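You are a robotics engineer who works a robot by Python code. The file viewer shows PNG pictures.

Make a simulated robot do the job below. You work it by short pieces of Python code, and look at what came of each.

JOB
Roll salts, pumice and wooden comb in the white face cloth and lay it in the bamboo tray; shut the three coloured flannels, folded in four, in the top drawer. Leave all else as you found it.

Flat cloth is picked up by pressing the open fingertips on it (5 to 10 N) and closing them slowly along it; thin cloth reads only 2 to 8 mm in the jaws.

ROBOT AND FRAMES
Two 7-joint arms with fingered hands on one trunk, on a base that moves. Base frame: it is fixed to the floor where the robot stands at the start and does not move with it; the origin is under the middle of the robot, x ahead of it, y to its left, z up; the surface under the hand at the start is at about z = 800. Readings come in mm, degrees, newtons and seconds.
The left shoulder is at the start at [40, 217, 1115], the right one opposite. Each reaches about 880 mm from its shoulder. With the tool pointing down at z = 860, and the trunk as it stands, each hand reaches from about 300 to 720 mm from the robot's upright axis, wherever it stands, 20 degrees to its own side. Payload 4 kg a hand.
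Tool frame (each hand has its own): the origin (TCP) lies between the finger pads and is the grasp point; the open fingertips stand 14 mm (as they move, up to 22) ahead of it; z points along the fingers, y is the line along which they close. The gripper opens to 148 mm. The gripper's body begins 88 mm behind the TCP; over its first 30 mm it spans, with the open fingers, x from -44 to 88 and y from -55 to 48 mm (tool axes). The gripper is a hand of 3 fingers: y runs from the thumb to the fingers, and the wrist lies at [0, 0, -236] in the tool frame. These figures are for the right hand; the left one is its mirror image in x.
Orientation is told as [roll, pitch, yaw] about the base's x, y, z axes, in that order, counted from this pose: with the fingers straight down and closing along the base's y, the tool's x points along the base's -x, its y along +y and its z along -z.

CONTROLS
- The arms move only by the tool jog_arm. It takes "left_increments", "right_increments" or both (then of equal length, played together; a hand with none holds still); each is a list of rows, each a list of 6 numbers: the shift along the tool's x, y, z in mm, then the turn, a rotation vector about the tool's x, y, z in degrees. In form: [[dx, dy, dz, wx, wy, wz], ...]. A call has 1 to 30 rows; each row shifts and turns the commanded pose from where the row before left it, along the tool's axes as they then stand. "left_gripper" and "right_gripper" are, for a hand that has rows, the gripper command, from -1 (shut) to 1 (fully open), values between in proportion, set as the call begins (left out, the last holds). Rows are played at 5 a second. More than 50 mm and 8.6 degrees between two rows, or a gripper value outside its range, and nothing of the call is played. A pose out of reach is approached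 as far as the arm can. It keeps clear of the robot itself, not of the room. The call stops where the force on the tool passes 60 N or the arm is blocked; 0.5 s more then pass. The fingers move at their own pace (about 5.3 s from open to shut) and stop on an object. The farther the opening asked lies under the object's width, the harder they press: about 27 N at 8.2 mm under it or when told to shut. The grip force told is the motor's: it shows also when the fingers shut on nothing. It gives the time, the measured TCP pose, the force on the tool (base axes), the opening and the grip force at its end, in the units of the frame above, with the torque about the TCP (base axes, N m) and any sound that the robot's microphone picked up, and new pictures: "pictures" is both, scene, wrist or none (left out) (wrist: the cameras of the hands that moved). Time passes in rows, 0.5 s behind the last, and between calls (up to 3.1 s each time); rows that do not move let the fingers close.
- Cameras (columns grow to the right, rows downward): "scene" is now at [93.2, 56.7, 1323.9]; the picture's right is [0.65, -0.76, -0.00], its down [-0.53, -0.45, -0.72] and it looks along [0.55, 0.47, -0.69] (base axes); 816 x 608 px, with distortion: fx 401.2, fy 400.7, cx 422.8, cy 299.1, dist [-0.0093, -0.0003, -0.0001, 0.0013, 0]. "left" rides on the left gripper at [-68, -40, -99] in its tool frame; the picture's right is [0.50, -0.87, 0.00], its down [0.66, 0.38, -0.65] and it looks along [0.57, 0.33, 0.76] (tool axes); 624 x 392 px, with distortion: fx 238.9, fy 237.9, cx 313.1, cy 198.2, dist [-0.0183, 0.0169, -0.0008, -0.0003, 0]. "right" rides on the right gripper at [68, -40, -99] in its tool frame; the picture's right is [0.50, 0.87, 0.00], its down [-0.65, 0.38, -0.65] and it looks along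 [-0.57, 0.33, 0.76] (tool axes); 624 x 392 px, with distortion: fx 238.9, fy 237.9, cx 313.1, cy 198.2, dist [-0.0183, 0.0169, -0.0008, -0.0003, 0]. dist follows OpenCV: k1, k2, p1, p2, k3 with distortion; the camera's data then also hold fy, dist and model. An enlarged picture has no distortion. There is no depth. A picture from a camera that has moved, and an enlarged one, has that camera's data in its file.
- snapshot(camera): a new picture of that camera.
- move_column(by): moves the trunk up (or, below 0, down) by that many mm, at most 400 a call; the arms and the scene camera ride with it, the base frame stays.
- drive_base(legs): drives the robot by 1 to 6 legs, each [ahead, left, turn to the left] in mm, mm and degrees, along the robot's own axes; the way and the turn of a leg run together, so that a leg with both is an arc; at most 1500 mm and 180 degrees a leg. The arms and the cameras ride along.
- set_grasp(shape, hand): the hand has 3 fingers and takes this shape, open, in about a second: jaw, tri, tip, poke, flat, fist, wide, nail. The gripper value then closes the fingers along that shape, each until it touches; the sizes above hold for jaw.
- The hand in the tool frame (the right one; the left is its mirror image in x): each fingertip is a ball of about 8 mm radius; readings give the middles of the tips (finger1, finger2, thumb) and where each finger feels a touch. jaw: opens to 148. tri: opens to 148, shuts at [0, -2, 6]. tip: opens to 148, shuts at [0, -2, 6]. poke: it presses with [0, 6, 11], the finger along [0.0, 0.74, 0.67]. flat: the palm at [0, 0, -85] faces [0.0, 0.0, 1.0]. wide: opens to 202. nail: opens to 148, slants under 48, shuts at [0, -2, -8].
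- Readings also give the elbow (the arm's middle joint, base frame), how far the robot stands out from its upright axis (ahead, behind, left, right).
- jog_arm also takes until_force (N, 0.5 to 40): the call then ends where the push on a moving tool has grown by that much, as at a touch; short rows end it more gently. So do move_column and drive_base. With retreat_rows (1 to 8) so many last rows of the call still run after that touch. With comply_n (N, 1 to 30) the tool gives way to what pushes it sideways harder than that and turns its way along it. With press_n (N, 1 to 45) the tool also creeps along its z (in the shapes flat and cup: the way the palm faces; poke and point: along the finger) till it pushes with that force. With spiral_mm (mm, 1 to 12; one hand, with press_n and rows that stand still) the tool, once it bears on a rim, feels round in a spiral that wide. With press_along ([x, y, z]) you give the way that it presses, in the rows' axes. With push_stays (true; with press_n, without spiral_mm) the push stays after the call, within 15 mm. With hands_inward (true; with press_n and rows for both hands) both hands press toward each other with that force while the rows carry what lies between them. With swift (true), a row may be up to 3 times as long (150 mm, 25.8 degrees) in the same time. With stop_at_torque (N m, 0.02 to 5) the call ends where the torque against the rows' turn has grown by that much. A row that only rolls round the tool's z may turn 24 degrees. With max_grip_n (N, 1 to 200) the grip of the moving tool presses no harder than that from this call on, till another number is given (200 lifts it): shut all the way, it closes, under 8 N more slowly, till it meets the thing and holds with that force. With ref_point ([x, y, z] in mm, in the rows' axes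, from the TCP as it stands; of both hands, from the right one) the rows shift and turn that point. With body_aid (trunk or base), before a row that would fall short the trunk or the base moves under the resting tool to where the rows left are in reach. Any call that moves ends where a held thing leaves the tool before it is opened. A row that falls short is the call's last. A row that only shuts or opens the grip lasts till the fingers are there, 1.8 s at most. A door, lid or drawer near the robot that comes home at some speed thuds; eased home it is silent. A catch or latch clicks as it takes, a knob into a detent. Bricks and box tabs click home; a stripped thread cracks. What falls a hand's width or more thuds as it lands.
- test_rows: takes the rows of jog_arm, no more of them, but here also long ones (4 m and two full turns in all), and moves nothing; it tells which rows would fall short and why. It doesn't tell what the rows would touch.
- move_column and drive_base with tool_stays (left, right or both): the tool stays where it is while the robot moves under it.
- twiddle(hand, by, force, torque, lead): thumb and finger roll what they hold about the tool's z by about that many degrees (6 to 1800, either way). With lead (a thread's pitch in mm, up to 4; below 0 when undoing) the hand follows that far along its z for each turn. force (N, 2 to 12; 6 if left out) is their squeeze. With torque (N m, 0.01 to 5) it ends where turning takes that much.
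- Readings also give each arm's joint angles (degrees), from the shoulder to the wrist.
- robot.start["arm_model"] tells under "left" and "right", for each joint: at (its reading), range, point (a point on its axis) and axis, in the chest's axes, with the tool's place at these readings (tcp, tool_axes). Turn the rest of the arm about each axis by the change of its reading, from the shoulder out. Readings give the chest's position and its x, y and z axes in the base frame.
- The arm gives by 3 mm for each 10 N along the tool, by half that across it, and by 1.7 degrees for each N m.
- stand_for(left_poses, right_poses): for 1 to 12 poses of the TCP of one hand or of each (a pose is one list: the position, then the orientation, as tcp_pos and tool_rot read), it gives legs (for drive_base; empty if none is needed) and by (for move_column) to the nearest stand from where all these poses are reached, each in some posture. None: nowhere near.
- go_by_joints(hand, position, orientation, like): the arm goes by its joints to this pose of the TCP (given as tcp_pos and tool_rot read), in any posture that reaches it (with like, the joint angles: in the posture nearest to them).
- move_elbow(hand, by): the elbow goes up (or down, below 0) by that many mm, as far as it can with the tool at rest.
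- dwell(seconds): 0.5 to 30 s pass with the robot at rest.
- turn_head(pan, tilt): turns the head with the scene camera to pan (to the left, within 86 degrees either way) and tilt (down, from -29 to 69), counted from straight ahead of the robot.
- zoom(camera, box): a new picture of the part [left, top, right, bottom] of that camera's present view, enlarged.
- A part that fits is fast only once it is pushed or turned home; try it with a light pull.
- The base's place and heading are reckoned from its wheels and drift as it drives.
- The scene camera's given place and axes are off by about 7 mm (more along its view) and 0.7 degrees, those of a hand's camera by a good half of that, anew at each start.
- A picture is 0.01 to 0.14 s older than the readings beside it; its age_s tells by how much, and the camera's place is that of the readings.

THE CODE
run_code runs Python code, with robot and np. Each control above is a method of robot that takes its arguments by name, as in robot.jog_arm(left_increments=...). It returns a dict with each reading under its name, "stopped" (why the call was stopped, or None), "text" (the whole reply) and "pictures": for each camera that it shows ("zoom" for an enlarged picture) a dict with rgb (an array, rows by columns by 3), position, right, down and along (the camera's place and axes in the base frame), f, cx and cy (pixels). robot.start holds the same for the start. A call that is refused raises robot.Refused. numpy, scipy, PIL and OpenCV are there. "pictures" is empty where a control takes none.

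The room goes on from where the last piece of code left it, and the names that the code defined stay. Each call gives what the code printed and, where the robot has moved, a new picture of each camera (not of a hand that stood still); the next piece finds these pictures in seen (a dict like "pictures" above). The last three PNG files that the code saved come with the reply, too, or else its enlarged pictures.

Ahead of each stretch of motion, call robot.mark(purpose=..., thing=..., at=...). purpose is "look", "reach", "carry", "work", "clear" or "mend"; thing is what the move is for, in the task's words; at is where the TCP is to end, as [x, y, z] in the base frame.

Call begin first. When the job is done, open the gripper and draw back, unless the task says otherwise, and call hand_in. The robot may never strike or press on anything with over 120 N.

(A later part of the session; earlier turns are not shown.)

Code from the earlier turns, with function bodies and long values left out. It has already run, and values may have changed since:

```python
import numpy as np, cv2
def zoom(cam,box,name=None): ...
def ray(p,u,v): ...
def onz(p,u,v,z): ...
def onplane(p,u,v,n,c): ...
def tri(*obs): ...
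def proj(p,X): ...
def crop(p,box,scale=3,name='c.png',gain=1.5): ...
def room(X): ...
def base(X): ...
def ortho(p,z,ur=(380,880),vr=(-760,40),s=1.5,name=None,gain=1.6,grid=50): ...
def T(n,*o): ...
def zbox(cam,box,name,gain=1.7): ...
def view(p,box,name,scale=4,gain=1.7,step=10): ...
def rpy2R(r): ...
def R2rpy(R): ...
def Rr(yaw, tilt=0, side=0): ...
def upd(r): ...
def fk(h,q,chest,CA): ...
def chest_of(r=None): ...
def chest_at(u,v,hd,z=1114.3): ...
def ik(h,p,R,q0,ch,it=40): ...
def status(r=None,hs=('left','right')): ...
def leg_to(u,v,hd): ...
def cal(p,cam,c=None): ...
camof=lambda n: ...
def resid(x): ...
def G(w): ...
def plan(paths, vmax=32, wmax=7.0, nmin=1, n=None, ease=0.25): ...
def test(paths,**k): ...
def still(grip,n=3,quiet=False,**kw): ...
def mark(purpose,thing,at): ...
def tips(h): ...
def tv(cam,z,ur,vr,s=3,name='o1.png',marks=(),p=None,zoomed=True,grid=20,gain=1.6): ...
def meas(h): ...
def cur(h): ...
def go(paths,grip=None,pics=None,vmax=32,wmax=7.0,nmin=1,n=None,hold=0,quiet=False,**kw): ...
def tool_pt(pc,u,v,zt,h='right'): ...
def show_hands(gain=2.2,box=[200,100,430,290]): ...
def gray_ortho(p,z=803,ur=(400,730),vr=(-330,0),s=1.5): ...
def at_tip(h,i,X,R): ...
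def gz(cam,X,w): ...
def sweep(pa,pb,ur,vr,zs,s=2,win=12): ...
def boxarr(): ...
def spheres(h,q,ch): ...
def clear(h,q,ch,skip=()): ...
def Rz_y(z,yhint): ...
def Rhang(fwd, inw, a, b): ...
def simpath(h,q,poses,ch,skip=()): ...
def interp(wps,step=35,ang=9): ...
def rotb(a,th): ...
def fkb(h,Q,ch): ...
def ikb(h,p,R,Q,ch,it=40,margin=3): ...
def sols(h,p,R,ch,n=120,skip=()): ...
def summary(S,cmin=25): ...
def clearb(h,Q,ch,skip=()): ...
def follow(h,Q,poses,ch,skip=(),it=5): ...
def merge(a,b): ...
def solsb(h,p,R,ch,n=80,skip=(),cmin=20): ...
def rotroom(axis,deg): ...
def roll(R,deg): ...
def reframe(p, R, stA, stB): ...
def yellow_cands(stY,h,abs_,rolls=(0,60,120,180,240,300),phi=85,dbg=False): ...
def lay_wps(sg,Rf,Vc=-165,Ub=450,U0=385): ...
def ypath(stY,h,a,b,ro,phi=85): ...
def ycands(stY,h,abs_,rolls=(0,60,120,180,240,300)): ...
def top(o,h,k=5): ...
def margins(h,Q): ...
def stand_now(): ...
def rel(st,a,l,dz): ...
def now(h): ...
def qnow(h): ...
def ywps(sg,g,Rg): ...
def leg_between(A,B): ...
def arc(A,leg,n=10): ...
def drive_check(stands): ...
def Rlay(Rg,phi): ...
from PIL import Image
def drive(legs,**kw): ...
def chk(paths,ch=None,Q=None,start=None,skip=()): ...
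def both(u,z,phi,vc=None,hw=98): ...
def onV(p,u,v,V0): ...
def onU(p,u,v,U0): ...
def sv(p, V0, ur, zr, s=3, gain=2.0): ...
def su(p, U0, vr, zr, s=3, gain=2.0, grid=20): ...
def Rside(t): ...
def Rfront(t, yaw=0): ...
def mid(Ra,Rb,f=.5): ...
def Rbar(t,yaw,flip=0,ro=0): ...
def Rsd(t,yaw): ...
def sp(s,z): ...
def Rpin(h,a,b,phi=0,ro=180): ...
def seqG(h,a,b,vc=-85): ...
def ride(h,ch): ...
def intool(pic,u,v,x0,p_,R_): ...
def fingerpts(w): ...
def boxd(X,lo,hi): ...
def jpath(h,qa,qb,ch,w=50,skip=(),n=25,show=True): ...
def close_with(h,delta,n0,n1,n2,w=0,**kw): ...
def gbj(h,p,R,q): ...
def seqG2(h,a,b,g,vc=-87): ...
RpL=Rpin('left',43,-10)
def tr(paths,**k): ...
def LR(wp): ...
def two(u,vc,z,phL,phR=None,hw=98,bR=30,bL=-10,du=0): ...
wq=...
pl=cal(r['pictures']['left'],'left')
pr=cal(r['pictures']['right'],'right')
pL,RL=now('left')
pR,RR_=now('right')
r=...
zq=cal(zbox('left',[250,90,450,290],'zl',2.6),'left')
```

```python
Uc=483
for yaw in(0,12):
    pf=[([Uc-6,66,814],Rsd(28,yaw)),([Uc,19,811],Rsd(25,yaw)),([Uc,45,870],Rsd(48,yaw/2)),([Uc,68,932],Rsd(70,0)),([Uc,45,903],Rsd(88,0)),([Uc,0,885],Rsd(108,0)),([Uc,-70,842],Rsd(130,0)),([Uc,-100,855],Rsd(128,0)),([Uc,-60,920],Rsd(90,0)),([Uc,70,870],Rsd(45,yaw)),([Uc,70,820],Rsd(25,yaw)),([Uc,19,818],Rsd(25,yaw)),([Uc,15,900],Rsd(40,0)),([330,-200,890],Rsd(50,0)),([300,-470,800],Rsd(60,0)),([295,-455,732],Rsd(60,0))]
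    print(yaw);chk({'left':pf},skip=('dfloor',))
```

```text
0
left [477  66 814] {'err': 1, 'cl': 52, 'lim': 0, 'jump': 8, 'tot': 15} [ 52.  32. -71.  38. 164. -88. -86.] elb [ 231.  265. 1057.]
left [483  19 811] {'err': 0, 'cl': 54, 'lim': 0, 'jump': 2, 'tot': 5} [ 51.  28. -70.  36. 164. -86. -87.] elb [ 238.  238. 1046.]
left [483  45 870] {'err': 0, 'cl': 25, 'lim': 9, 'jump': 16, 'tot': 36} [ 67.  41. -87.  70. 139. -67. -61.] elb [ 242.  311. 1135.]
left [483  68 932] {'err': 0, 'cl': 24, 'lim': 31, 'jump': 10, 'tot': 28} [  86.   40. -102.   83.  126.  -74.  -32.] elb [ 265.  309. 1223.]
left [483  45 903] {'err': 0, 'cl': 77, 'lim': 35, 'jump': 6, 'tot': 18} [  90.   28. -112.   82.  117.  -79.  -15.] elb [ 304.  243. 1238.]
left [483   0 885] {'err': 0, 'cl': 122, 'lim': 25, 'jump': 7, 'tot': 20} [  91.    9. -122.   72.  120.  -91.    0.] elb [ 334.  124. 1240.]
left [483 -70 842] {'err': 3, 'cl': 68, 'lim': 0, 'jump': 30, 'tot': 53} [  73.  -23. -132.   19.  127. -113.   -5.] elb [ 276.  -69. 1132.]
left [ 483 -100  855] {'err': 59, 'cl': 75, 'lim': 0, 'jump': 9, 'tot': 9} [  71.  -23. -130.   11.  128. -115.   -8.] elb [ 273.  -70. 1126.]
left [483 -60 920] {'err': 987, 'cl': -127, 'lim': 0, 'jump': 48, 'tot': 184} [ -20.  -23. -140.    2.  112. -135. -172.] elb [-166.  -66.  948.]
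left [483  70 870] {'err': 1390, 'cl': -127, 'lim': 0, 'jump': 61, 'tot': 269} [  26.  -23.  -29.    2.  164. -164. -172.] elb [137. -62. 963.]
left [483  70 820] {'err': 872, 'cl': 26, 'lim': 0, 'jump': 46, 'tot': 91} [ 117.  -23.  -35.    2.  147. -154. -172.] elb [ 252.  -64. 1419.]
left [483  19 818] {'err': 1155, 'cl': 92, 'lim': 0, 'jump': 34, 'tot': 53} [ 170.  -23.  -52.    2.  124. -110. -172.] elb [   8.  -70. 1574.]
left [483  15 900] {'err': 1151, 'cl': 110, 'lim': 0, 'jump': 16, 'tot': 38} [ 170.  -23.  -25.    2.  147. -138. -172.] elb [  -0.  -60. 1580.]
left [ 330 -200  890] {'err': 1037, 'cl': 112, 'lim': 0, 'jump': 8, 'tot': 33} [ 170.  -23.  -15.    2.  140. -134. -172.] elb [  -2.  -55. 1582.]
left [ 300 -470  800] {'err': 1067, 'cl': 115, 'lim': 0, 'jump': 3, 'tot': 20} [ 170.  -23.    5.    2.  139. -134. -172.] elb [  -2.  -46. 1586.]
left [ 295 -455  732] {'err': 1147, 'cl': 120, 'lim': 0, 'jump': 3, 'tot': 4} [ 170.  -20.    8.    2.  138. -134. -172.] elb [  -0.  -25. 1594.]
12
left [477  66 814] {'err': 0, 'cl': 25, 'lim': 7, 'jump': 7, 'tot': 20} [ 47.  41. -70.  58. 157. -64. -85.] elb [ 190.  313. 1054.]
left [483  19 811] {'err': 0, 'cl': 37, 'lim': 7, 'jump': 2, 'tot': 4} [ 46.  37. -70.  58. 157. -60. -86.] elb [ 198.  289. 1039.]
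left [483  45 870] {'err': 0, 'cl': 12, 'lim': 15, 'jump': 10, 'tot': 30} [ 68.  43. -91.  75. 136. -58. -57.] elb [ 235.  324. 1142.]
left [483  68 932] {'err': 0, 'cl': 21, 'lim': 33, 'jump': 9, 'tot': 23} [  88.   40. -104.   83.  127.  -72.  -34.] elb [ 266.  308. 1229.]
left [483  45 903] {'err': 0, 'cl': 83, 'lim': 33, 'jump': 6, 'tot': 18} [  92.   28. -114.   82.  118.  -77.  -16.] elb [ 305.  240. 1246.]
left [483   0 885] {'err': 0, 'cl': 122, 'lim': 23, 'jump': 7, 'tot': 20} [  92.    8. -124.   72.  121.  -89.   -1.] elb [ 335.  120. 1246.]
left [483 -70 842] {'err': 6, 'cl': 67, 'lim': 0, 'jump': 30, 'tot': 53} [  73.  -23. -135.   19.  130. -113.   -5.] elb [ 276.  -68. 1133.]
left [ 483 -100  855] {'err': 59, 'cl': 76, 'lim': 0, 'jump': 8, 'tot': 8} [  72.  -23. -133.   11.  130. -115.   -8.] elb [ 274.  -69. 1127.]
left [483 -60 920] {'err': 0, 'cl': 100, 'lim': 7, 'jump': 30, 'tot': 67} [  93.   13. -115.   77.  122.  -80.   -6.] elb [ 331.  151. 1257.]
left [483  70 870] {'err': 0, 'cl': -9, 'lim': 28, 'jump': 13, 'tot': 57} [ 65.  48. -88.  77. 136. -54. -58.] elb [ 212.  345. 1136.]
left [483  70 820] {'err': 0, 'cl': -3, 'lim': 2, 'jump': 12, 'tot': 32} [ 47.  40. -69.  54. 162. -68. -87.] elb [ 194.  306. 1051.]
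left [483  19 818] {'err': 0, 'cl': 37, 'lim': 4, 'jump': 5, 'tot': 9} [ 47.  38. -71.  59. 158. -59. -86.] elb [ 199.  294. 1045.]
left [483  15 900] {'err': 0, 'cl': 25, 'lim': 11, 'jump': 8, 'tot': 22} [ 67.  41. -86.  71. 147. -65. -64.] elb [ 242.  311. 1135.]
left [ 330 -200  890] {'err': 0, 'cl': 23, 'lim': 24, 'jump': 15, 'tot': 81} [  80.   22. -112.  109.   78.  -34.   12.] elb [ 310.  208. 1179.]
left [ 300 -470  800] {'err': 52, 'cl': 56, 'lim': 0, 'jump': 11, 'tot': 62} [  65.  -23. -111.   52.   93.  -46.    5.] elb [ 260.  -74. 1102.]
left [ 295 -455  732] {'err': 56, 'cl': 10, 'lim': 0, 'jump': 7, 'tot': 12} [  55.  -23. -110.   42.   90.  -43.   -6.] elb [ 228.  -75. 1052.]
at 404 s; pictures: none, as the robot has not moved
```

```python
def fold2(Uc,yaw=8):
    return [([Uc-6,66,814],Rsd(28,yaw)),([Uc,19,811],Rsd(25,yaw)),([Uc,42,870],Rsd(50,yaw/2)),([Uc,62,930],Rsd(75,0)),([Uc,42,903],Rsd(90,0)),([Uc,0,885],Rsd(108,0)),([Uc,-70,842],Rsd(128,0)),([Uc,-98,855],Rsd(126,0)),([Uc,-60,910],Rsd(90,0)),([Uc,55,868],Rsd(55,yaw)),([Uc,68,822],Rsd(25,yaw)),([Uc,19,818],Rsd(25,yaw)),([Uc,0,890],Rsd(45,0))]
def layp(v,u=315): return [([340,-200,890],Rsd(50,-5)),([u,v-35,815],Rsd(55,-8)),([u,v-5,740],Rsd(55,-8)),([u,v,736],Rsd(80,-8))]
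def summ(h,Q,w,ch,skip=()):
    Q2,d=follow(h,np.atleast_2d(Q),interp(w),ch,skip,it=4);return Q2,{k:round(float(v[0])) for k,v in d.items() if k!='tot'}
for v0 in(-124,-160,-200):
  for zc in(1100,1150,1200):
    ch=chest_at(-73,v0,0,zc)
    QL,_=ikb('left',base(now('left')[0]),now('left')[1],np.atleast_2d(qnow('left')),ch)
    QR,_=ikb('right',base(now('right')[0]),now('right')[1],np.atleast_2d(qnow('right')),ch)
    f=fold2(483);Q2,d=summ('left',QL,[now('left')]+f,ch)
    _,d1=summ('left',Q2,[f[-1]]+layp(-330),ch,('dfloor',));_,d2=summ('left',Q2,[f[-1]]+layp(-455,295),ch,('dfloor',))
    print(v0,zc,d,d1,d2,'right cl',clearb('right',QR,ch).round())
```

```text
-124 1100 {'err': 0, 'cl': -22, 'lim': 4, 'jump': 12} {'err': 0, 'cl': 16, 'lim': 6, 'jump': 8} {'err': 140, 'cl': -17, 'lim': 0, 'jump': 12} right cl [67.]
-124 1150 {'err': 0, 'cl': -16, 'lim': 2, 'jump': 14} {'err': 0, 'cl': 20, 'lim': 5, 'jump': 8} {'err': 155, 'cl': -27, 'lim': 0, 'jump': 12} right cl [72.]
-124 1200 {'err': 0, 'cl': -4, 'lim': 0, 'jump': 18} {'err': 0, 'cl': 27, 'lim': 4, 'jump': 8} {'err': 168, 'cl': -25, 'lim': 0, 'jump': 11} right cl [79.]
-160 1100 {'err': 0, 'cl': 7, 'lim': 0, 'jump': 10} {'err': 0, 'cl': 27, 'lim': 13, 'jump': 7} {'err': 73, 'cl': 13, 'lim': 0, 'jump': 10} right cl [49.]
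-160 1150 {'err': 2, 'cl': 11, 'lim': 0, 'jump': 12} {'err': 0, 'cl': 27, 'lim': 12, 'jump': 7} {'err': 85, 'cl': 6, 'lim': 0, 'jump': 10} right cl [53.]
-160 1200 {'err': 6, 'cl': 21, 'lim': 0, 'jump': 13} {'err': 0, 'cl': 27, 'lim': 12, 'jump': 8} {'err': 102, 'cl': -1, 'lim': 0, 'jump': 10} right cl [60.]
-200 1100 {'err': 0, 'cl': 43, 'lim': 1, 'jump': 11} {'err': 0, 'cl': 27, 'lim': 22, 'jump': 7} {'err': 0, 'cl': 19, 'lim': 2, 'jump': 7} right cl [35.]
-200 1150 {'err': 5, 'cl': 43, 'lim': 0, 'jump': 12} {'err': 0, 'cl': 27, 'lim': 21, 'jump': 8} {'err': 0, 'cl': 19, 'lim': 1, 'jump': 8} right cl [38.]
-200 1200 {'err': 9, 'cl': 53, 'lim': 0, 'jump': 13} {'err': 0, 'cl': 27, 'lim': 21, 'jump': 10} {'err': 1, 'cl': 19, 'lim': 0, 'jump': 8} right cl [44.]
at 404 s; pictures: none, as the robot has not moved
```

```python
ch=chest_at(-65,-190,0,1150)
QL,_=ikb('left',base(now('left')[0]),now('left')[1],np.atleast_2d(qnow('left')),ch)
chk({'left':fold2(483)+layp(-330)},ch=ch,Q={'left':QL},skip=('dfloor',))
print()
QR,_=ikb('right',base(now('right')[0]),now('right')[1],np.atleast_2d(qnow('right')),ch)
def Rpush(ro,t=0,yaw=0): return roll(Rfront(t,yaw),ro)
for ro in(-60,-90):
  Rp=Rpush(ro);print(room(Rp[:,1]))
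  for ch_ in (chest_of(),ch):
    QR,_=ikb('right',base(now('right')[0]),now('right')[1],np.atleast_2d(qnow('right')),ch_)
    chk({'right':[([560,-340,1040],mid(now('right')[1],Rp)),([640,-400,1190],Rp),([674,-400,1197],Rp),([674,-135,1197],Rp)]},ch=ch_,Q={'right':QR},skip=('rail',))
```

```text
left [477  66 814] {'err': 0, 'cl': 47, 'lim': 2, 'jump': 9, 'tot': 18} [ 54.  52. -70.  64. 162. -77. -75.] elb [ 184.  296. 1014.]
left [483  19 811] {'err': 0, 'cl': 53, 'lim': 2, 'jump': 3, 'tot': 6} [ 53.  48. -70.  67. 161. -71. -76.] elb [ 193.  281. 1000.]
left [483  42 870] {'err': 0, 'cl': 39, 'lim': 11, 'jump': 10, 'tot': 28} [ 75.  52. -85.  80. 141. -75. -48.] elb [ 216.  297. 1092.]
left [483  62 930] {'err': 0, 'cl': 43, 'lim': 28, 'jump': 9, 'tot': 23} [ 94.  47. -96.  86. 133. -93. -25.] elb [ 247.  273. 1169.]
left [483  42 903] {'err': 0, 'cl': 87, 'lim': 35, 'jump': 7, 'tot': 13} [  97.   38. -104.   88.  125.  -97.  -12.] elb [ 280.  229. 1181.]
left [483   0 885] {'err': 0, 'cl': 122, 'lim': 33, 'jump': 6, 'tot': 17} [  99.   22. -114.   85.  125. -105.    4.] elb [ 322.  139. 1195.]
left [483 -70 842] {'err': 0, 'cl': 69, 'lim': 21, 'jump': 9, 'tot': 25} [  93.   -2. -125.   65.  131. -116.   14.] elb [ 340.  -13. 1157.]
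left [483 -98 855] {'err': 0, 'cl': 84, 'lim': 18, 'jump': 3, 'tot': 3} [  94.   -5. -124.   63.  134. -116.   14.] elb [ 338.  -29. 1164.]
left [483 -60 910] {'err': 0, 'cl': 102, 'lim': 26, 'jump': 9, 'tot': 31} [  97.   26. -104.   86.  127.  -96.   -2.] elb [ 315.  159. 1189.]
left [483  55 868] {'err': 0, 'cl': 33, 'lim': 30, 'jump': 12, 'tot': 40} [ 76.  53. -84.  84. 134. -75. -39.] elb [ 211.  303. 1096.]
left [483  68 822] {'err': 5, 'cl': 29, 'lim': 0, 'jump': 10, 'tot': 37} [ 53.  50. -67.  61. 164. -81. -75.] elb [ 188.  290. 1008.]
left [483  19 818] {'err': 0, 'cl': 55, 'lim': 2, 'jump': 5, 'tot': 9} [ 52.  48. -68.  68. 159. -72. -74.] elb [ 191.  282. 1000.]
left [483   0 890] {'err': 0, 'cl': 49, 'lim': 11, 'jump': 9, 'tot': 26} [ 74.  49. -81.  80. 144. -77. -49.] elb [ 230.  282. 1083.]
left [ 340 -200  890] {'err': 0, 'cl': 52, 'lim': 24, 'jump': 7, 'tot': 50} [ 80.  36. -93. 117. 105. -56.  -4.] elb [ 282.  220. 1095.]
left [ 315 -365  815] {'err': 0, 'cl': 77, 'lim': 28, 'jump': 5, 'tot': 29} [ 75.   7. -98. 100.  91. -56.  11.] elb [ 328.   45. 1051.]
left [ 315 -335  740] {'err': 0, 'cl': 27, 'lim': 32, 'jump': 3, 'tot': 9} [  66.   11. -100.   97.   85.  -51.    2.] elb [ 307.   69. 1000.]
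left [ 315 -330  736] {'err': 0, 'cl': 32, 'lim': 19, 'jump': 8, 'tot': 21} [  77.   -4. -110.   90.   97.  -72.   20.] elb [ 327.  -27. 1063.]

[0.  0.9 0.5]
right [ 560 -340 1040] {'err': 0, 'cl': 49, 'lim': 29, 'jump': 15, 'tot': 44} [ 84.  55. -99. 112.  39. -47.  42.] elb [ 200. -622. 1220.]
right [ 640 -400 1190] {'err': 0, 'cl': 49, 'lim': 31, 'jump': 6, 'tot': 31} [ 81.  52. -89. 105.   8. -63.  52.] elb [ 217. -606. 1212.]
right [ 674 -400 1197] {'err': 0, 'cl': 62, 'lim': 47, 'jump': 8, 'tot': 8} [ 83.  48. -89.  97.   7. -57.  50.] elb [ 234. -590. 1218.]
right [ 674 -135 1197] {'err': 0, 'cl': 62, 'lim': 36, 'jump': 5, 'tot': 38} [ 81.  13. -85.  86.  17. -86.  53.] elb [ 327. -391. 1193.]
right [ 560 -340 1040] {'err': 0, 'cl': 19, 'lim': 26, 'jump': 6, 'tot': 28} [ 103.   47. -106.  117.   53.  -58.   52.] elb [ 242. -652. 1206.]
right [ 640 -400 1190] {'err': 0, 'cl': 20, 'lim': 27, 'jump': 5, 'tot': 27} [ 104.   43. -103.  108.   27.  -75.   58.] elb [ 255. -635. 1215.]
right [ 674 -400 1197] {'err': 0, 'cl': 52, 'lim': 44, 'jump': 9, 'tot': 9} [ 104.   40. -103.  100.   25.  -68.   55.] elb [ 266. -619. 1219.]
right [ 674 -135 1197] {'err': 0, 'cl': 62, 'lim': 26, 'jump': 5, 'tot': 38} [101.   3. -98.  79.  37. -89.  61.] elb [ 336. -394. 1216.]
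[0. 1. 0.]
right [ 560 -340 1040] {'err': 0, 'cl': 61, 'lim': 28, 'jump': 15, 'tot': 45} [  92.   52. -108.  113.   42.  -53.   34.] elb [ 216. -610. 1248.]
right [ 640 -400 1190] {'err': 0, 'cl': 61, 'lim': 31, 'jump': 7, 'tot': 35} [  92.   51. -104.  105.    7.  -65.   33.] elb [ 223. -603. 1250.]
right [ 674 -400 1197] {'err': 0, 'cl': 62, 'lim': 43, 'jump': 8, 'tot': 8} [  93.   47. -104.   97.    6.  -59.   32.] elb [ 239. -587. 1256.]
right [ 674 -135 1197] {'err': 0, 'cl': 62, 'lim': 36, 'jump': 5, 'tot': 37} [ 88.  13. -97.  86.  22. -88.  34.] elb [ 332. -390. 1235.]
right [ 560 -340 1040] {'err': 0, 'cl': 34, 'lim': 27, 'jump': 5, 'tot': 30} [ 109.   43. -113.  116.   58.  -62.   41.] elb [ 250. -634. 1236.]
right [ 640 -400 1190] {'err': 0, 'cl': 39, 'lim': 28, 'jump': 7, 'tot': 32} [ 112.   41. -114.  108.   27.  -74.   36.] elb [ 252. -626. 1249.]
right [ 674 -400 1197] {'err': 0, 'cl': 61, 'lim': 32, 'jump': 9, 'tot': 9} [ 111.   38. -115.  100.   25.  -67.   34.] elb [ 263. -610. 1252.]
right [ 674 -135 1197] {'err': 0, 'cl': 62, 'lim': 25, 'jump': 5, 'tot': 37} [ 106.    2. -107.   79.   41.  -87.   38.] elb [ 329. -387. 1247.]
at 404 s; pictures: none, as the robot has not moved
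```

```python
def fold2(Uc,yaw=14,t0=32):
    return [([Uc-10,62,818],Rsd(t0+4,yaw)),([Uc,19,811],Rsd(t0,yaw)),([Uc,36,868],Rsd(62,yaw/2)),([Uc,62,930],Rsd(85,0)),([Uc,42,903],Rsd(95,0)),([Uc,0,885],Rsd(108,0)),([Uc,-70,842],Rsd(125,0)),([Uc,-96,855],Rsd(122,0)),([Uc,-60,905],Rsd(95,0)),([Uc,45,865],Rsd(68,yaw/2)),([Uc-10,66,824],Rsd(t0+4,yaw)),([Uc,19,818],Rsd(t0,yaw)),([Uc,0,885],Rsd(55,0))]
wpk=[two(683,-221,1096,0),two(605,-212,1090,24),two(540,-170,1065,50,56),two(440,-112,1042,66,80),two(356,-87,1028,76,94),two(350,-87,988,76,94),two(450,-87,948,72,86),two(575,-87,893,70,82),two(430,-84,832,90,92)]
qLp=np.array([[72,26,-80,75,25,-8,-44.]]);qRp=np.array([[45,26,-32,58,-26,40,-17.]])
for u0 in(-55,):
 for v0 in(-140,-155,-170):
  for zc in(1150,1185,1220):
    ch=chest_at(u0,v0,0,zc)
    QL,_=ikb('left',base(now('left')[0]),now('left')[1],np.atleast_2d(qnow('left')),ch)
    f=fold2(483);Q2,d=summ('left',QL,[now('left')]+f,ch)
    Q3,d1=summ('left',Q2,[f[-1]]+layp(-330),ch,('dfloor',))
    W=LR(wpk);a,_=ikb('left',base(W['left'][0][0]),W['left'][0][1],qLp,ch);b,_=ikb('right',base(W['right'][0][0]),W['right'][0][1],qRp,ch)
    _,d3=summ('left',a,W['left'],ch,('rail',));_,d4=summ('right',b,W['right'],ch,('rail',))
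    print(v0,zc,*[list(x.values())[:3] for x in(d,d1,d3,d4)])
```

```text
-140 1150 [0, -24, 12] [0, 27, 9] [0, 15, 7] [0, 24, 6]
-140 1185 [0, -20, 12] [0, 27, 8] [0, 20, 9] [0, 25, 6]
-140 1220 [0, -9, 10] [0, 27, 7] [0, 29, 10] [0, 28, 6]
-155 1150 [0, -13, 11] [0, 27, 12] [0, 22, 6] [0, 16, 6]
-155 1185 [0, -9, 11] [0, 27, 11] [0, 32, 5] [0, 17, 6]
-155 1220 [0, 2, 10] [0, 27, 10] [0, 40, 7] [0, 21, 7]
-170 1150 [0, -2, 9] [0, 27, 15] [128, 54, 0] [0, 9, 7]
-170 1185 [0, 4, 9] [0, 27, 14] [126, 61, 0] [0, 11, 7]
-170 1220 [0, 14, 9] [0, 27, 13] [116, 71, 0] [0, 14, 7]
at 404 s; pictures: none, as the robot has not moved
```

```python
for (u0,v0) in[(-73,-124),(-55,-140)]:
  for zc in(1120,1160,1200):
    ch=chest_at(u0,v0,0,zc)
    for j3 in(-10,-30):
      QL,e=ikb('left',base(now('left')[0]),now('left')[1],np.array([[35,25,j3,60,135,-120,-45.]]),ch)
      f=fold2(483,4,27);Q2,d=summ('left',QL,[now('left')]+f,ch)
      Q3,d1=summ('left',Q2,[f[-1]]+layp(-330),ch,('dfloor',))
      W=LR(wpk);Q4,d2=summ('left',Q3,[layp(-330)[-1],([330,-280,860],Rsd(60,0)),([500,-110,1020],mid(Rsd(60,0),RpL,.6))]+W['left'],ch,('rail','dfloor'))
      b,_=ikb('right',base(W['right'][0][0]),W['right'][0][1],qRp,ch)
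      _,d4=summ('right',b,W['right'],ch,('rail',))
      print(u0,v0,zc,QL[0].round(),room(fkb('left',QL,ch)[2][0,3]).round(),*[list(x.values())[:3] for x in(d,d1,d2,d4)])
```

```text
-73 -124 1120 [  44.   32.  -19.   70.  136. -126.  -33.] [209. 278. 916.] [0, 54, 11] [0, 12, 7] [0, 4, 11] [105, 40, 0]
-73 -124 1120 [  46.   35.  -26.   70.  137. -119.  -37.] [208. 292. 928.] [0, 54, 14] [0, 27, 9] [0, -14, 13] [105, 40, 0]
-73 -124 1160 [  42.   29.  -17.   65.  132. -125.  -39.] [205. 265. 941.] [0, 54, 12] [0, 8, 5] [0, 6, 9] [9, 41, 0]
-73 -124 1160 [  43.   33.  -25.   65.  134. -118.  -43.] [204. 281. 952.] [0, 54, 13] [0, 27, 8] [0, -16, 12] [9, 41, 0]
-73 -124 1200 [  40.   27.  -15.   59.  127. -124.  -46.] [204. 251. 969.] [0, 54, 11] [0, -18, 2] [0, -11, 5] [0, 42, 3]
-73 -124 1200 [  42.   30.  -23.   59.  129. -117.  -50.] [203. 267. 980.] [0, 54, 11] [0, 10, 6] [0, -18, 10] [0, 42, 3]
-55 -140 1120 [  41.   35.  -18.   73.  139. -126.  -32.] [210. 278. 912.] [0, 54, 12] [0, 0, 10] [0, 8, 14] [32, 23, 0]
-55 -140 1120 [  43.   38.  -25.   73.  139. -119.  -36.] [208. 293. 925.] [0, 54, 16] [0, 19, 12] [0, -11, 16] [32, 23, 0]
-55 -140 1160 [  39.   32.  -16.   69.  134. -126.  -38.] [206. 265. 936.] [0, 54, 12] [0, 8, 8] [0, 7, 12] [0, 24, 6]
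-55 -140 1160 [  40.   36.  -24.   69.  136. -118.  -43.] [204. 282. 949.] [0, 54, 17] [0, 27, 11] [0, -13, 15] [0, 24, 6]
-55 -140 1200 [  37.   30.  -14.   64.  129. -125.  -45.] [204. 251. 963.] [0, 54, 12] [0, -8, 7] [0, -2, 10] [0, 26, 6]
-55 -140 1200 [  39.   33.  -22.   64.  132. -117.  -49.] [203. 268. 975.] [0, 54, 17] [0, 17, 10] [0, -21, 14] [0, 26, 6]
at 404 s; pictures: none, as the robot has not moved
```

```python
for zc in(1248,1225):
    ch=chest_at(-73,-124,0,zc)
    for j3 in(-30,-45):
      QL,e=ikb('left',base(now('left')[0]),now('left')[1],np.array([[40,28,j3,55,135,-110,-55.]]),ch)
      f=fold2(481,6,30);Q2,d=summ('left',QL,[now('left')]+f,ch)
      Q3,d1=summ('left',Q2,[f[-1]]+layp(-330),ch,('dfloor',))
      print(zc,QL[0].round(),room(fkb('left',QL,ch)[2][0,3]).round(),d,d1,Q3.round())
ch=chest_of();QL,e=ikb('left',base(now('left')[0]),now('left')[1],np.array([[40,28,-45,55,135,-110,-55.]]),ch)
chk({'left':fold2(481,6,30)+layp(-330)},Q={'left':QL},skip=('dfloor',))
```

```text
1248 [  42.   29.  -29.   50.  128. -110.  -62.] [ 208.  258. 1026.] {'err': 0, 'cl': 54, 'lim': 8, 'jump': 19} {'err': 0, 'cl': 9, 'lim': 5, 'jump': 9} [[ 38. -18. -67.  59.  64. -99.  -3.]]
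1248 [  44.   31.  -37.   50.  132. -105.  -65.] [ 209.  268. 1035.] {'err': 0, 'cl': 54, 'lim': 8, 'jump': 19} {'err': 0, 'cl': 24, 'lim': 7, 'jump': 9} [[ 43. -16. -75.  59.  71. -94.  -1.]]
1225 [  43.   31.  -30.   55.  130. -110.  -58.] [ 205.  269. 1008.] {'err': 0, 'cl': 54, 'lim': 10, 'jump': 17} {'err': 0, 'cl': 19, 'lim': 7, 'jump': 9} [[  41.  -16.  -69.   63.   69. -103.    2.]]
1225 [  44.   33.  -37.   55.  134. -105.  -61.] [ 206.  279. 1019.] {'err': 0, 'cl': 48, 'lim': 10, 'jump': 17} {'err': 0, 'cl': 27, 'lim': 8, 'jump': 9} [[ 46. -15. -77.  63.  75. -97.   4.]]
left [471  62 818] {'err': 0, 'cl': 67, 'lim': 35, 'jump': 8, 'tot': 16} [ 36.  32. -33.  60. 126. -89. -62.] elb [ 177.  273. 1005.]
left [481  19 811] {'err': 0, 'cl': 54, 'lim': 38, 'jump': 3, 'tot': 5} [ 37.  26. -32.  55. 126. -87. -65.] elb [189. 242. 995.]
left [481  36 868] {'err': 0, 'cl': 60, 'lim': 45, 'jump': 10, 'tot': 39} [ 51.  34. -52.  79. 108. -95. -26.] elb [ 228.  277. 1064.]
left [481  62 930] {'err': 0, 'cl': 59, 'lim': 48, 'jump': 8, 'tot': 23} [  67.   32.  -67.   85.  112. -116.   -4.] elb [ 272.  266. 1135.]
left [481  42 903] {'err': 0, 'cl': 89, 'lim': 44, 'jump': 4, 'tot': 7} [  69.   26.  -74.   82.  108. -120.    4.] elb [ 291.  226. 1132.]
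left [481   0 885] {'err': 0, 'cl': 122, 'lim': 36, 'jump': 6, 'tot': 12} [  71.   13.  -84.   73.  108. -127.   13.] elb [ 313.  149. 1136.]
left [481 -70 842] {'err': 0, 'cl': 71, 'lim': 10, 'jump': 17, 'tot': 36} [  68.  -13.  -92.   36.   99. -129.    8.] elb [ 293.  -15. 1116.]
left [481 -96 855] {'err': 0, 'cl': 86, 'lim': 8, 'jump': 2, 'tot': 2} [  69.  -15.  -90.   35.  100. -128.    8.] elb [ 292.  -28. 1126.]
left [481 -60 905] {'err': 0, 'cl': 107, 'lim': 20, 'jump': 19, 'tot': 39} [  69.   12.  -74.   74.  107. -123.   11.] elb [ 312.  142. 1128.]
left [481  45 865] {'err': 0, 'cl': 67, 'lim': 41, 'jump': 10, 'tot': 32} [  52.   32.  -52.   80.  105. -101.  -21.] elb [ 233.  270. 1065.]
left [471  66 824] {'err': 0, 'cl': 55, 'lim': 38, 'jump': 10, 'tot': 40} [ 36.  32. -32.  61. 126. -90. -61.] elb [ 176.  275. 1007.]
left [481  19 818] {'err': 0, 'cl': 58, 'lim': 39, 'jump': 3, 'tot': 6} [ 36.  27. -32.  57. 125. -88. -64.] elb [188. 244. 995.]
left [481   0 885] {'err': 0, 'cl': 73, 'lim': 45, 'jump': 12, 'tot': 33} [ 51.  31. -49.  78. 112. -95. -30.] elb [ 233.  262. 1058.]
left [ 340 -200  890] {'err': 0, 'cl': 78, 'lim': 40, 'jump': 6, 'tot': 30} [ 43.  19. -59. 104.  93. -87.  -3.] elb [ 222.  188. 1001.]
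left [ 315 -365  815] {'err': 0, 'cl': 40, 'lim': 16, 'jump': 6, 'tot': 30} [ 41.  -7. -67.  77.  76. -82.  -8.] elb [214.  20. 986.]
left [ 315 -335  740] {'err': 0, 'cl': 27, 'lim': 17, 'jump': 5, 'tot': 13} [ 36.  -5. -66.  69.  73. -73. -22.] elb [190.  37. 962.]
left [ 315 -330  736] {'err': 0, 'cl': 25, 'lim': 7, 'jump': 9, 'tot': 23} [ 43. -16. -75.  59.  70. -94.  -0.] elb [ 208.  -36. 1004.]
at 404 s; pictures: none, as the robot has not moved
```

```python
Uc=481;Rp=Rpush(-75)
mark('reach','green flannel',[Uc,19,811])
r=upd(robot.move_elbow(hand='left',by=-62));status(r,['left'])
wL=[([Uc-10,66,816],Rsd(32,6)),([Uc,19,811],Rsd(30,6))]
wR=[([550,-335,1040],mid(now('right')[1],Rp)),([630,-400,1185],Rp)]
chk({'left':wL,'right':wR})
r=go({'left':wL,'right':wR},grip={'left':64,'right':0},vmax=28,pics='both')
print(tips('left'))
Image.fromarray(np.clip(r['pictures']['left']['rgb']*2.6,0,255).astype('uint8')).save('o2.png')
```

```text
t 405.6 stopped: None
left tcp [465.1  88.6 833.2] z [-0.07, -0.79, -0.61] y [-0.06, -0.6, 0.8] F [-0.6  0.4  0.8] w 21.1 gf 0.0 elb [ 202.5  268.8 1028. ] q [  42.   31.  -32.   53.  130. -107.  -62.]
robot [ -73.4 -124.2] hd -0.1 chest z 1248.5 out [610.0, 280.0, 470.0, 540.0]
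left [471  66 816] {'err': 0, 'cl': 75, 'lim': 36, 'jump': 7, 'tot': 14} [ 35.  30. -27.  57. 126. -93. -63.] elb [177. 263. 998.]
left [481  19 811] {'err': 0, 'cl': 54, 'lim': 40, 'jump': 2, 'tot': 5} [ 36.  25. -28.  55. 123. -90. -64.] elb [187. 234. 990.]
right [ 550 -335 1040] {'err': 0, 'cl': 53, 'lim': 29, 'jump': 11, 'tot': 42} [  87.   54. -102.  115.   40.  -53.   39.] elb [ 205. -618. 1230.]
right [ 630 -400 1185] {'err': 0, 'cl': 53, 'lim': 29, 'jump': 6, 'tot': 33} [ 85.  52. -96. 107.   7. -66.  43.] elb [ 215. -610. 1227.]
t 410.2 stopped: None
left tcp [480.8  19.2 811.1] z [0.09, -0.86, -0.5] y [0.05, -0.5, 0.87] F [-1.2  0.3  0.9] w 61.9 gf 0.1 elb [181.4 238.  988. ] q [ 35.  25. -28.  57. 123. -90. -64.]
right tcp [ 630.1 -400.2 1183.8] z [1.0, 0.0, -0.0] y [-0.0, 0.97, 0.26] F [-1.   0.6 -1.4] w 0.0 gf 3.0 elb [ 211.3 -612.8 1225. ] q [ 85.  53. -94. 109.   7. -66.  42.]
robot [ -73.4 -124.2] hd -0.1 chest z 1248.4 out [720.0, 280.0, 430.0, 560.0]
[[448.4   0.5 825.3]
 [516.3   7.5 826. ]
 [479.2  33.2 774.1]]
at 410 s; pictures: scene, right, left, o2.png
```

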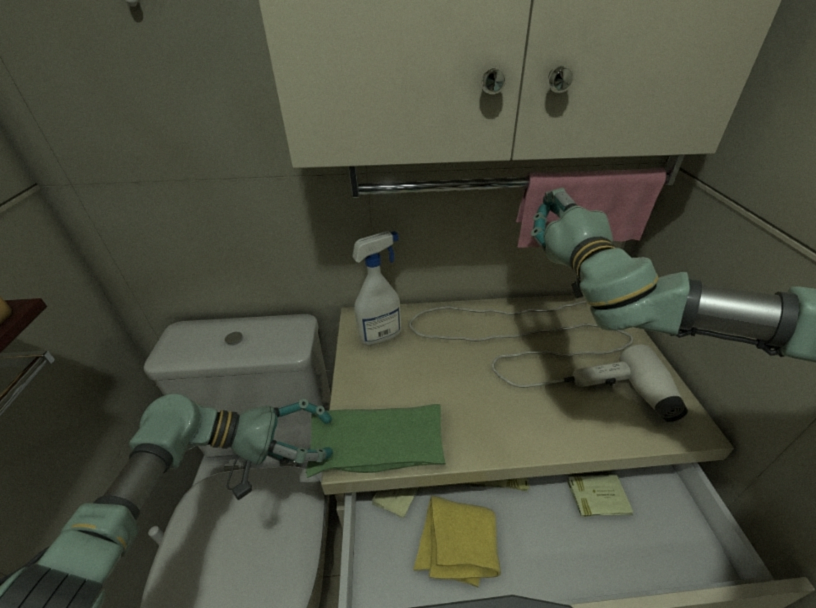

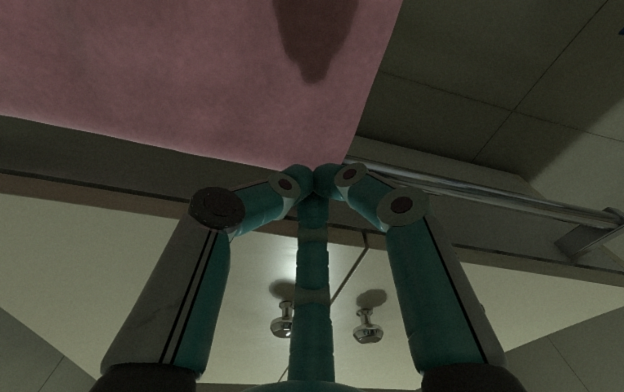

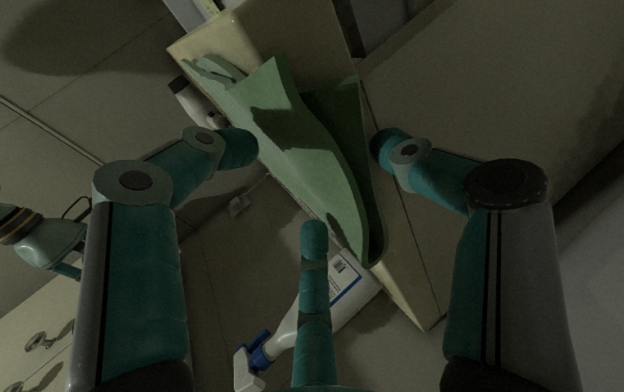

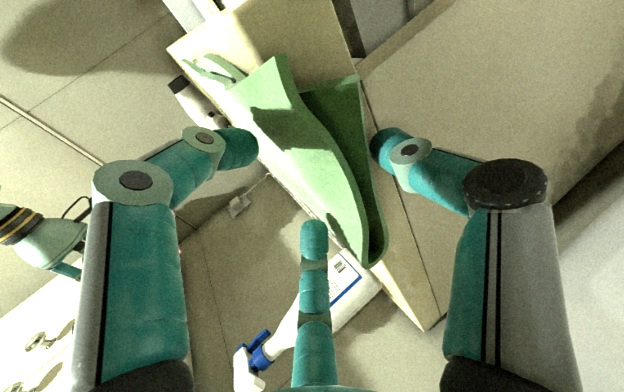

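```python
r=go({'left':[([Uc,12,811],Rsd(30,6))]},n=2,quiet=True)
r=close_with('left',np.array([0,8,1.]),5,6,3,pictures='wrist',max_grip_n=15)
print(tips('left'),r['left_fingertips'])
zq=zbox('left',[210,40,430,280],'zl',3.0)
```

```text
t 416.6 stopped: None
left tcp [480.7  18.8 813.1] z [0.09, -0.86, -0.5] y [0.05, -0.49, 0.87] F [-0.7 -1.1  3.6] w 8.2 gf 15.2 elb [182.3 237.8 989. ] q [ 35.  26. -28.  57. 123. -90. -63.]
robot [ -73.4 -124.2] hd -0.1 chest z 1248.4 out [720.0, 280.0, 430.0, 560.0]
[[471.7   9.7 814.3]
 [489.4  11.3 814.8]
 [480.6  21.1 798.5]] [[-9.9, 5.1, 6.5], [7.9, 5.6, 6.4], [0.2, -13.8, 5.3]]
at 417 s; pictures: scene, left, zl.png
```

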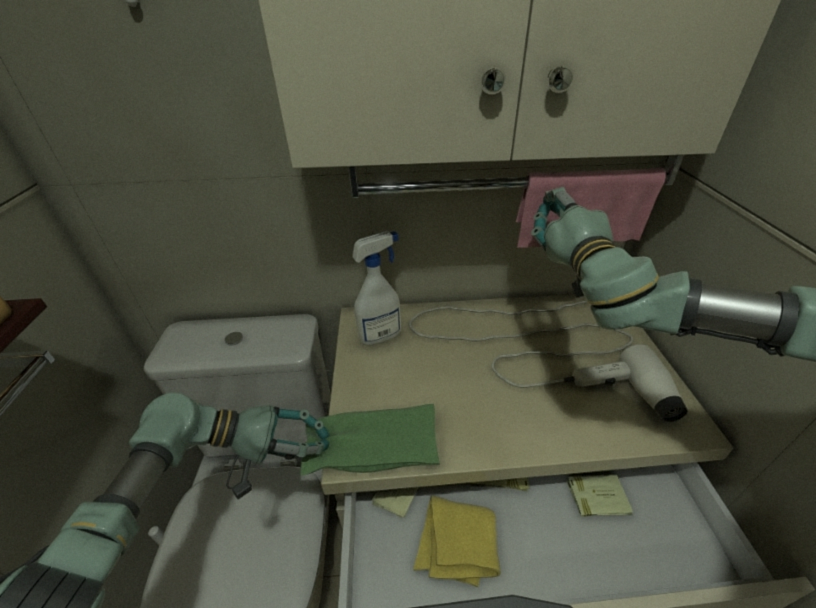

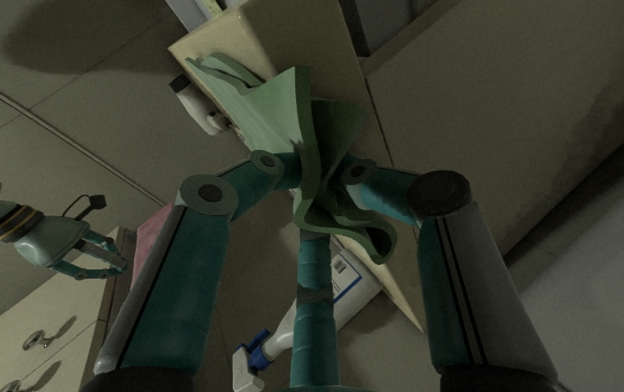

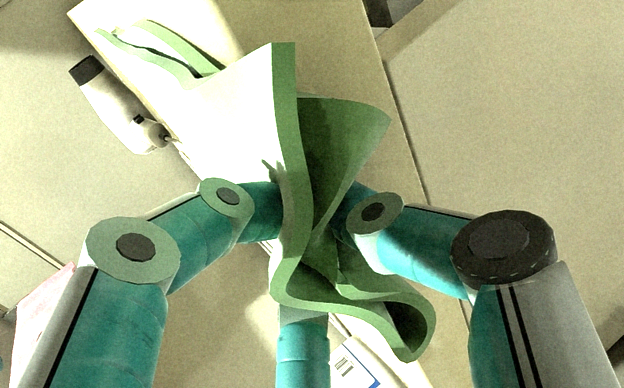

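```python
mark('work','green flannel',[Uc,62,930])
r=go({'left':[([Uc,36,868],Rsd(58,3)),([Uc,62,930],Rsd(80,0))]},vmax=14,wmax=6,pics='both')
tv('scene',810,(380,600),(-200,130),s=2.6,name='o1.png')
zq=zbox('left',[170,20,460,290],'zl',3.0)
```

```text
t 420.4 stopped: None
left tcp [480.6  63.  928.8] z [0.0, -0.17, -0.99] y [0.0, -0.99, 0.17] F [-0.6 -0.5 -0.6] w 8.8 gf 6.4 elb [ 258.9  275.3 1118.1] q [  63.   34.  -60.   86.  112. -116.   -6.]
robot [ -73.4 -124.2] hd -0.1 chest z 1248.4 out [720.0, 280.0, 480.0, 560.0]
at 420 s; pictures: scene, left, o1.png, zl.png
```

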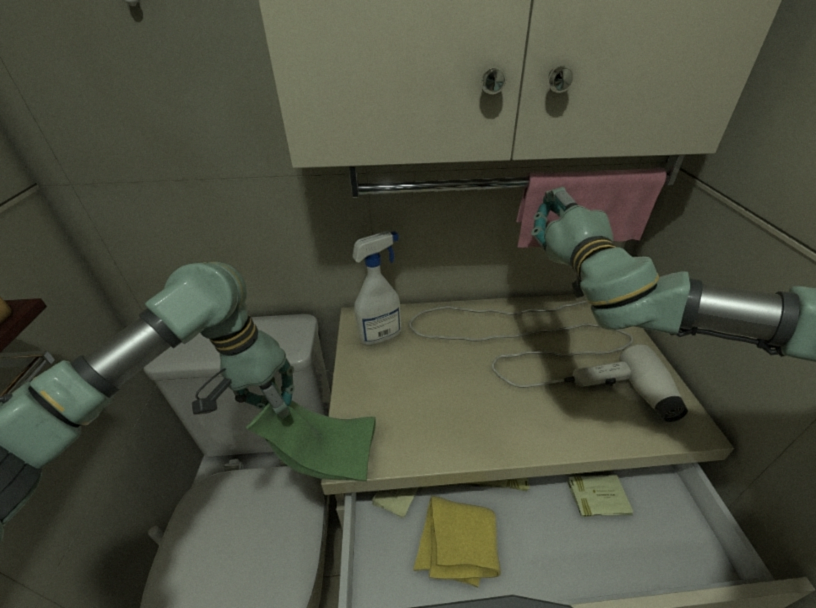

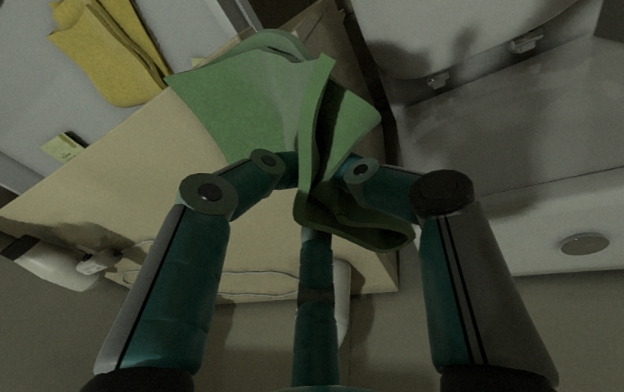

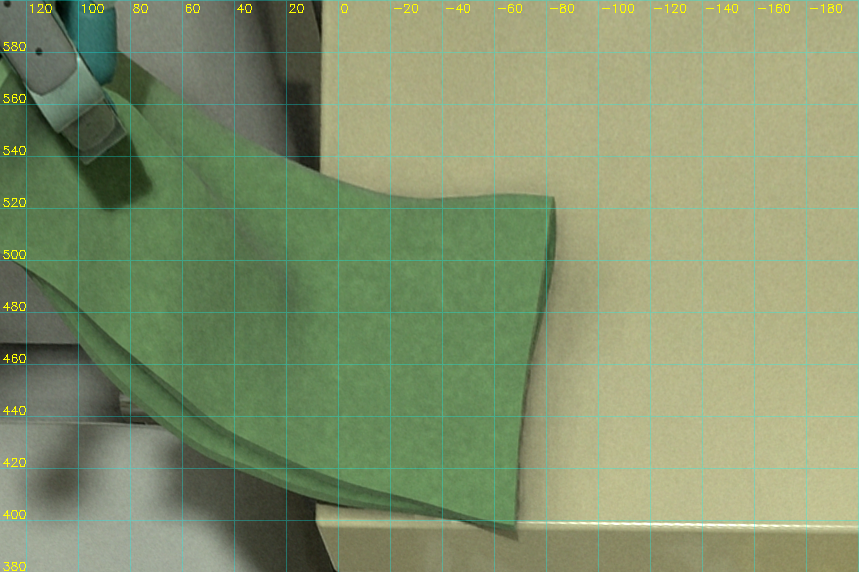

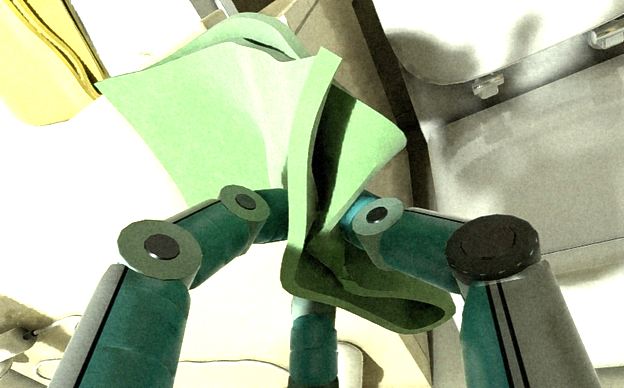

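```python
E0=np.array([460.,-75]);ax=np.array([np.sin(np.radians(7)),np.cos(np.radians(7))])
pf=[(sp(98,926),Rsd(94,-5)),(sp(52,895),Rsd(112,-7))]
chk({'left':pf+[(sp(6,843),Rsd(122,-7))]})
mark('work','green flannel',sp(8,843))
r=go({'left':pf},vmax=14,wmax=6,pics='both')
tv('scene',810,(380,600),(-200,130),s=2.6,name='o1.png')
```

```text
left [472.  22. 926.] {'err': 0, 'cl': 88, 'lim': 38, 'jump': 6, 'tot': 12} [  69.   25.  -71.   86.  112. -126.    5.] elb [ 294.  221. 1135.]
left [466. -23. 895.] {'err': 0, 'cl': 131, 'lim': 30, 'jump': 5, 'tot': 15} [  72.   10.  -85.   77.  110. -134.   17.] elb [ 317.  130. 1137.]
left [461. -69. 843.] {'err': 0, 'cl': 74, 'lim': 19, 'jump': 11, 'tot': 18} [  67.   -4.  -91.   58.  102. -134.   16.] elb [ 302.   38. 1107.]
t 422.8 stopped: None
left tcp [467.2 -23.3 894.7] z [0.04, 0.37, -0.93] y [-0.11, -0.92, -0.37] F [ 0.2 -0.4 -0.8] w 8.8 gf 6.9 elb [ 316.1  134.  1140. ] q [  72.   11.  -86.   78.  112. -134.   18.]
robot [ -73.4 -124.2] hd -0.1 chest z 1247.7 out [720.0, 280.0, 320.0, 560.0]
at 423 s; pictures: scene, left, o1.png
```

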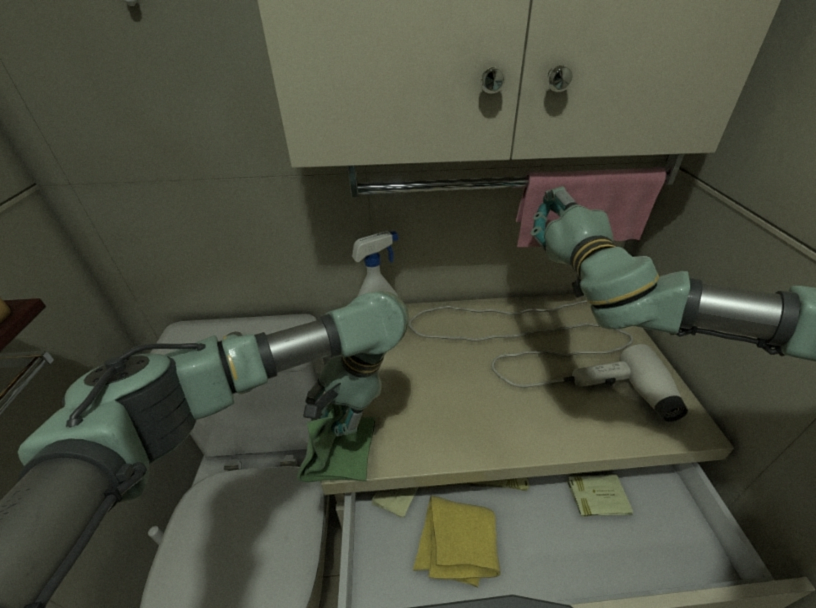

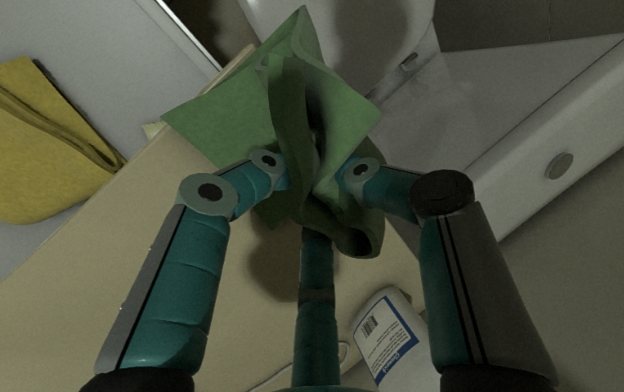

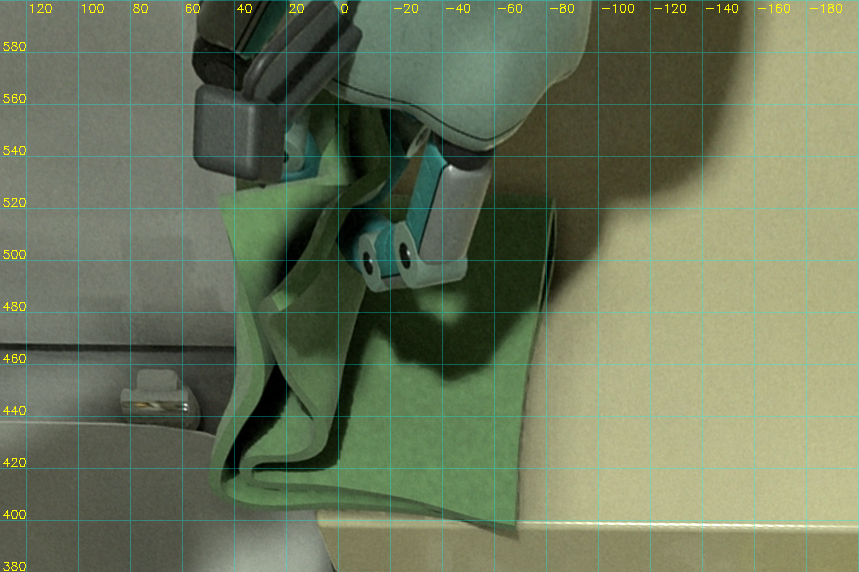

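```python
pf=[(sp(28,868),Rsd(118,-7)),(sp(6,843),Rsd(124,-7))]
r=go({'left':pf},vmax=12,wmax=6,pics='both')
tv('scene',815,(380,600),(-200,130),s=2.6,name='o1.png')
zq=zbox('left',[130,0,470,290],'zl',3.0);print(tips('left'))
```

```text
t 425.3 stopped: None
left tcp [460.8 -69.6 842.9] z [0.07, 0.56, -0.83] y [-0.1, -0.82, -0.56] F [ 0.  -0.6 -0.9] w 8.8 gf 6.9 elb [ 302.7   35.4 1110. ] q [  68.   -4.  -93.   59.  104. -136.   20.]
robot [ -73.4 -124.2] hd -0.1 chest z 1247.7 out [720.0, 280.0, 280.0, 560.0]
[[450.6 -69.3 834.6]
 [469.9 -69.8 835.7]
 [462.4 -53.5 846.5]]
at 426 s; pictures: scene, left, o1.png, zl.png
```

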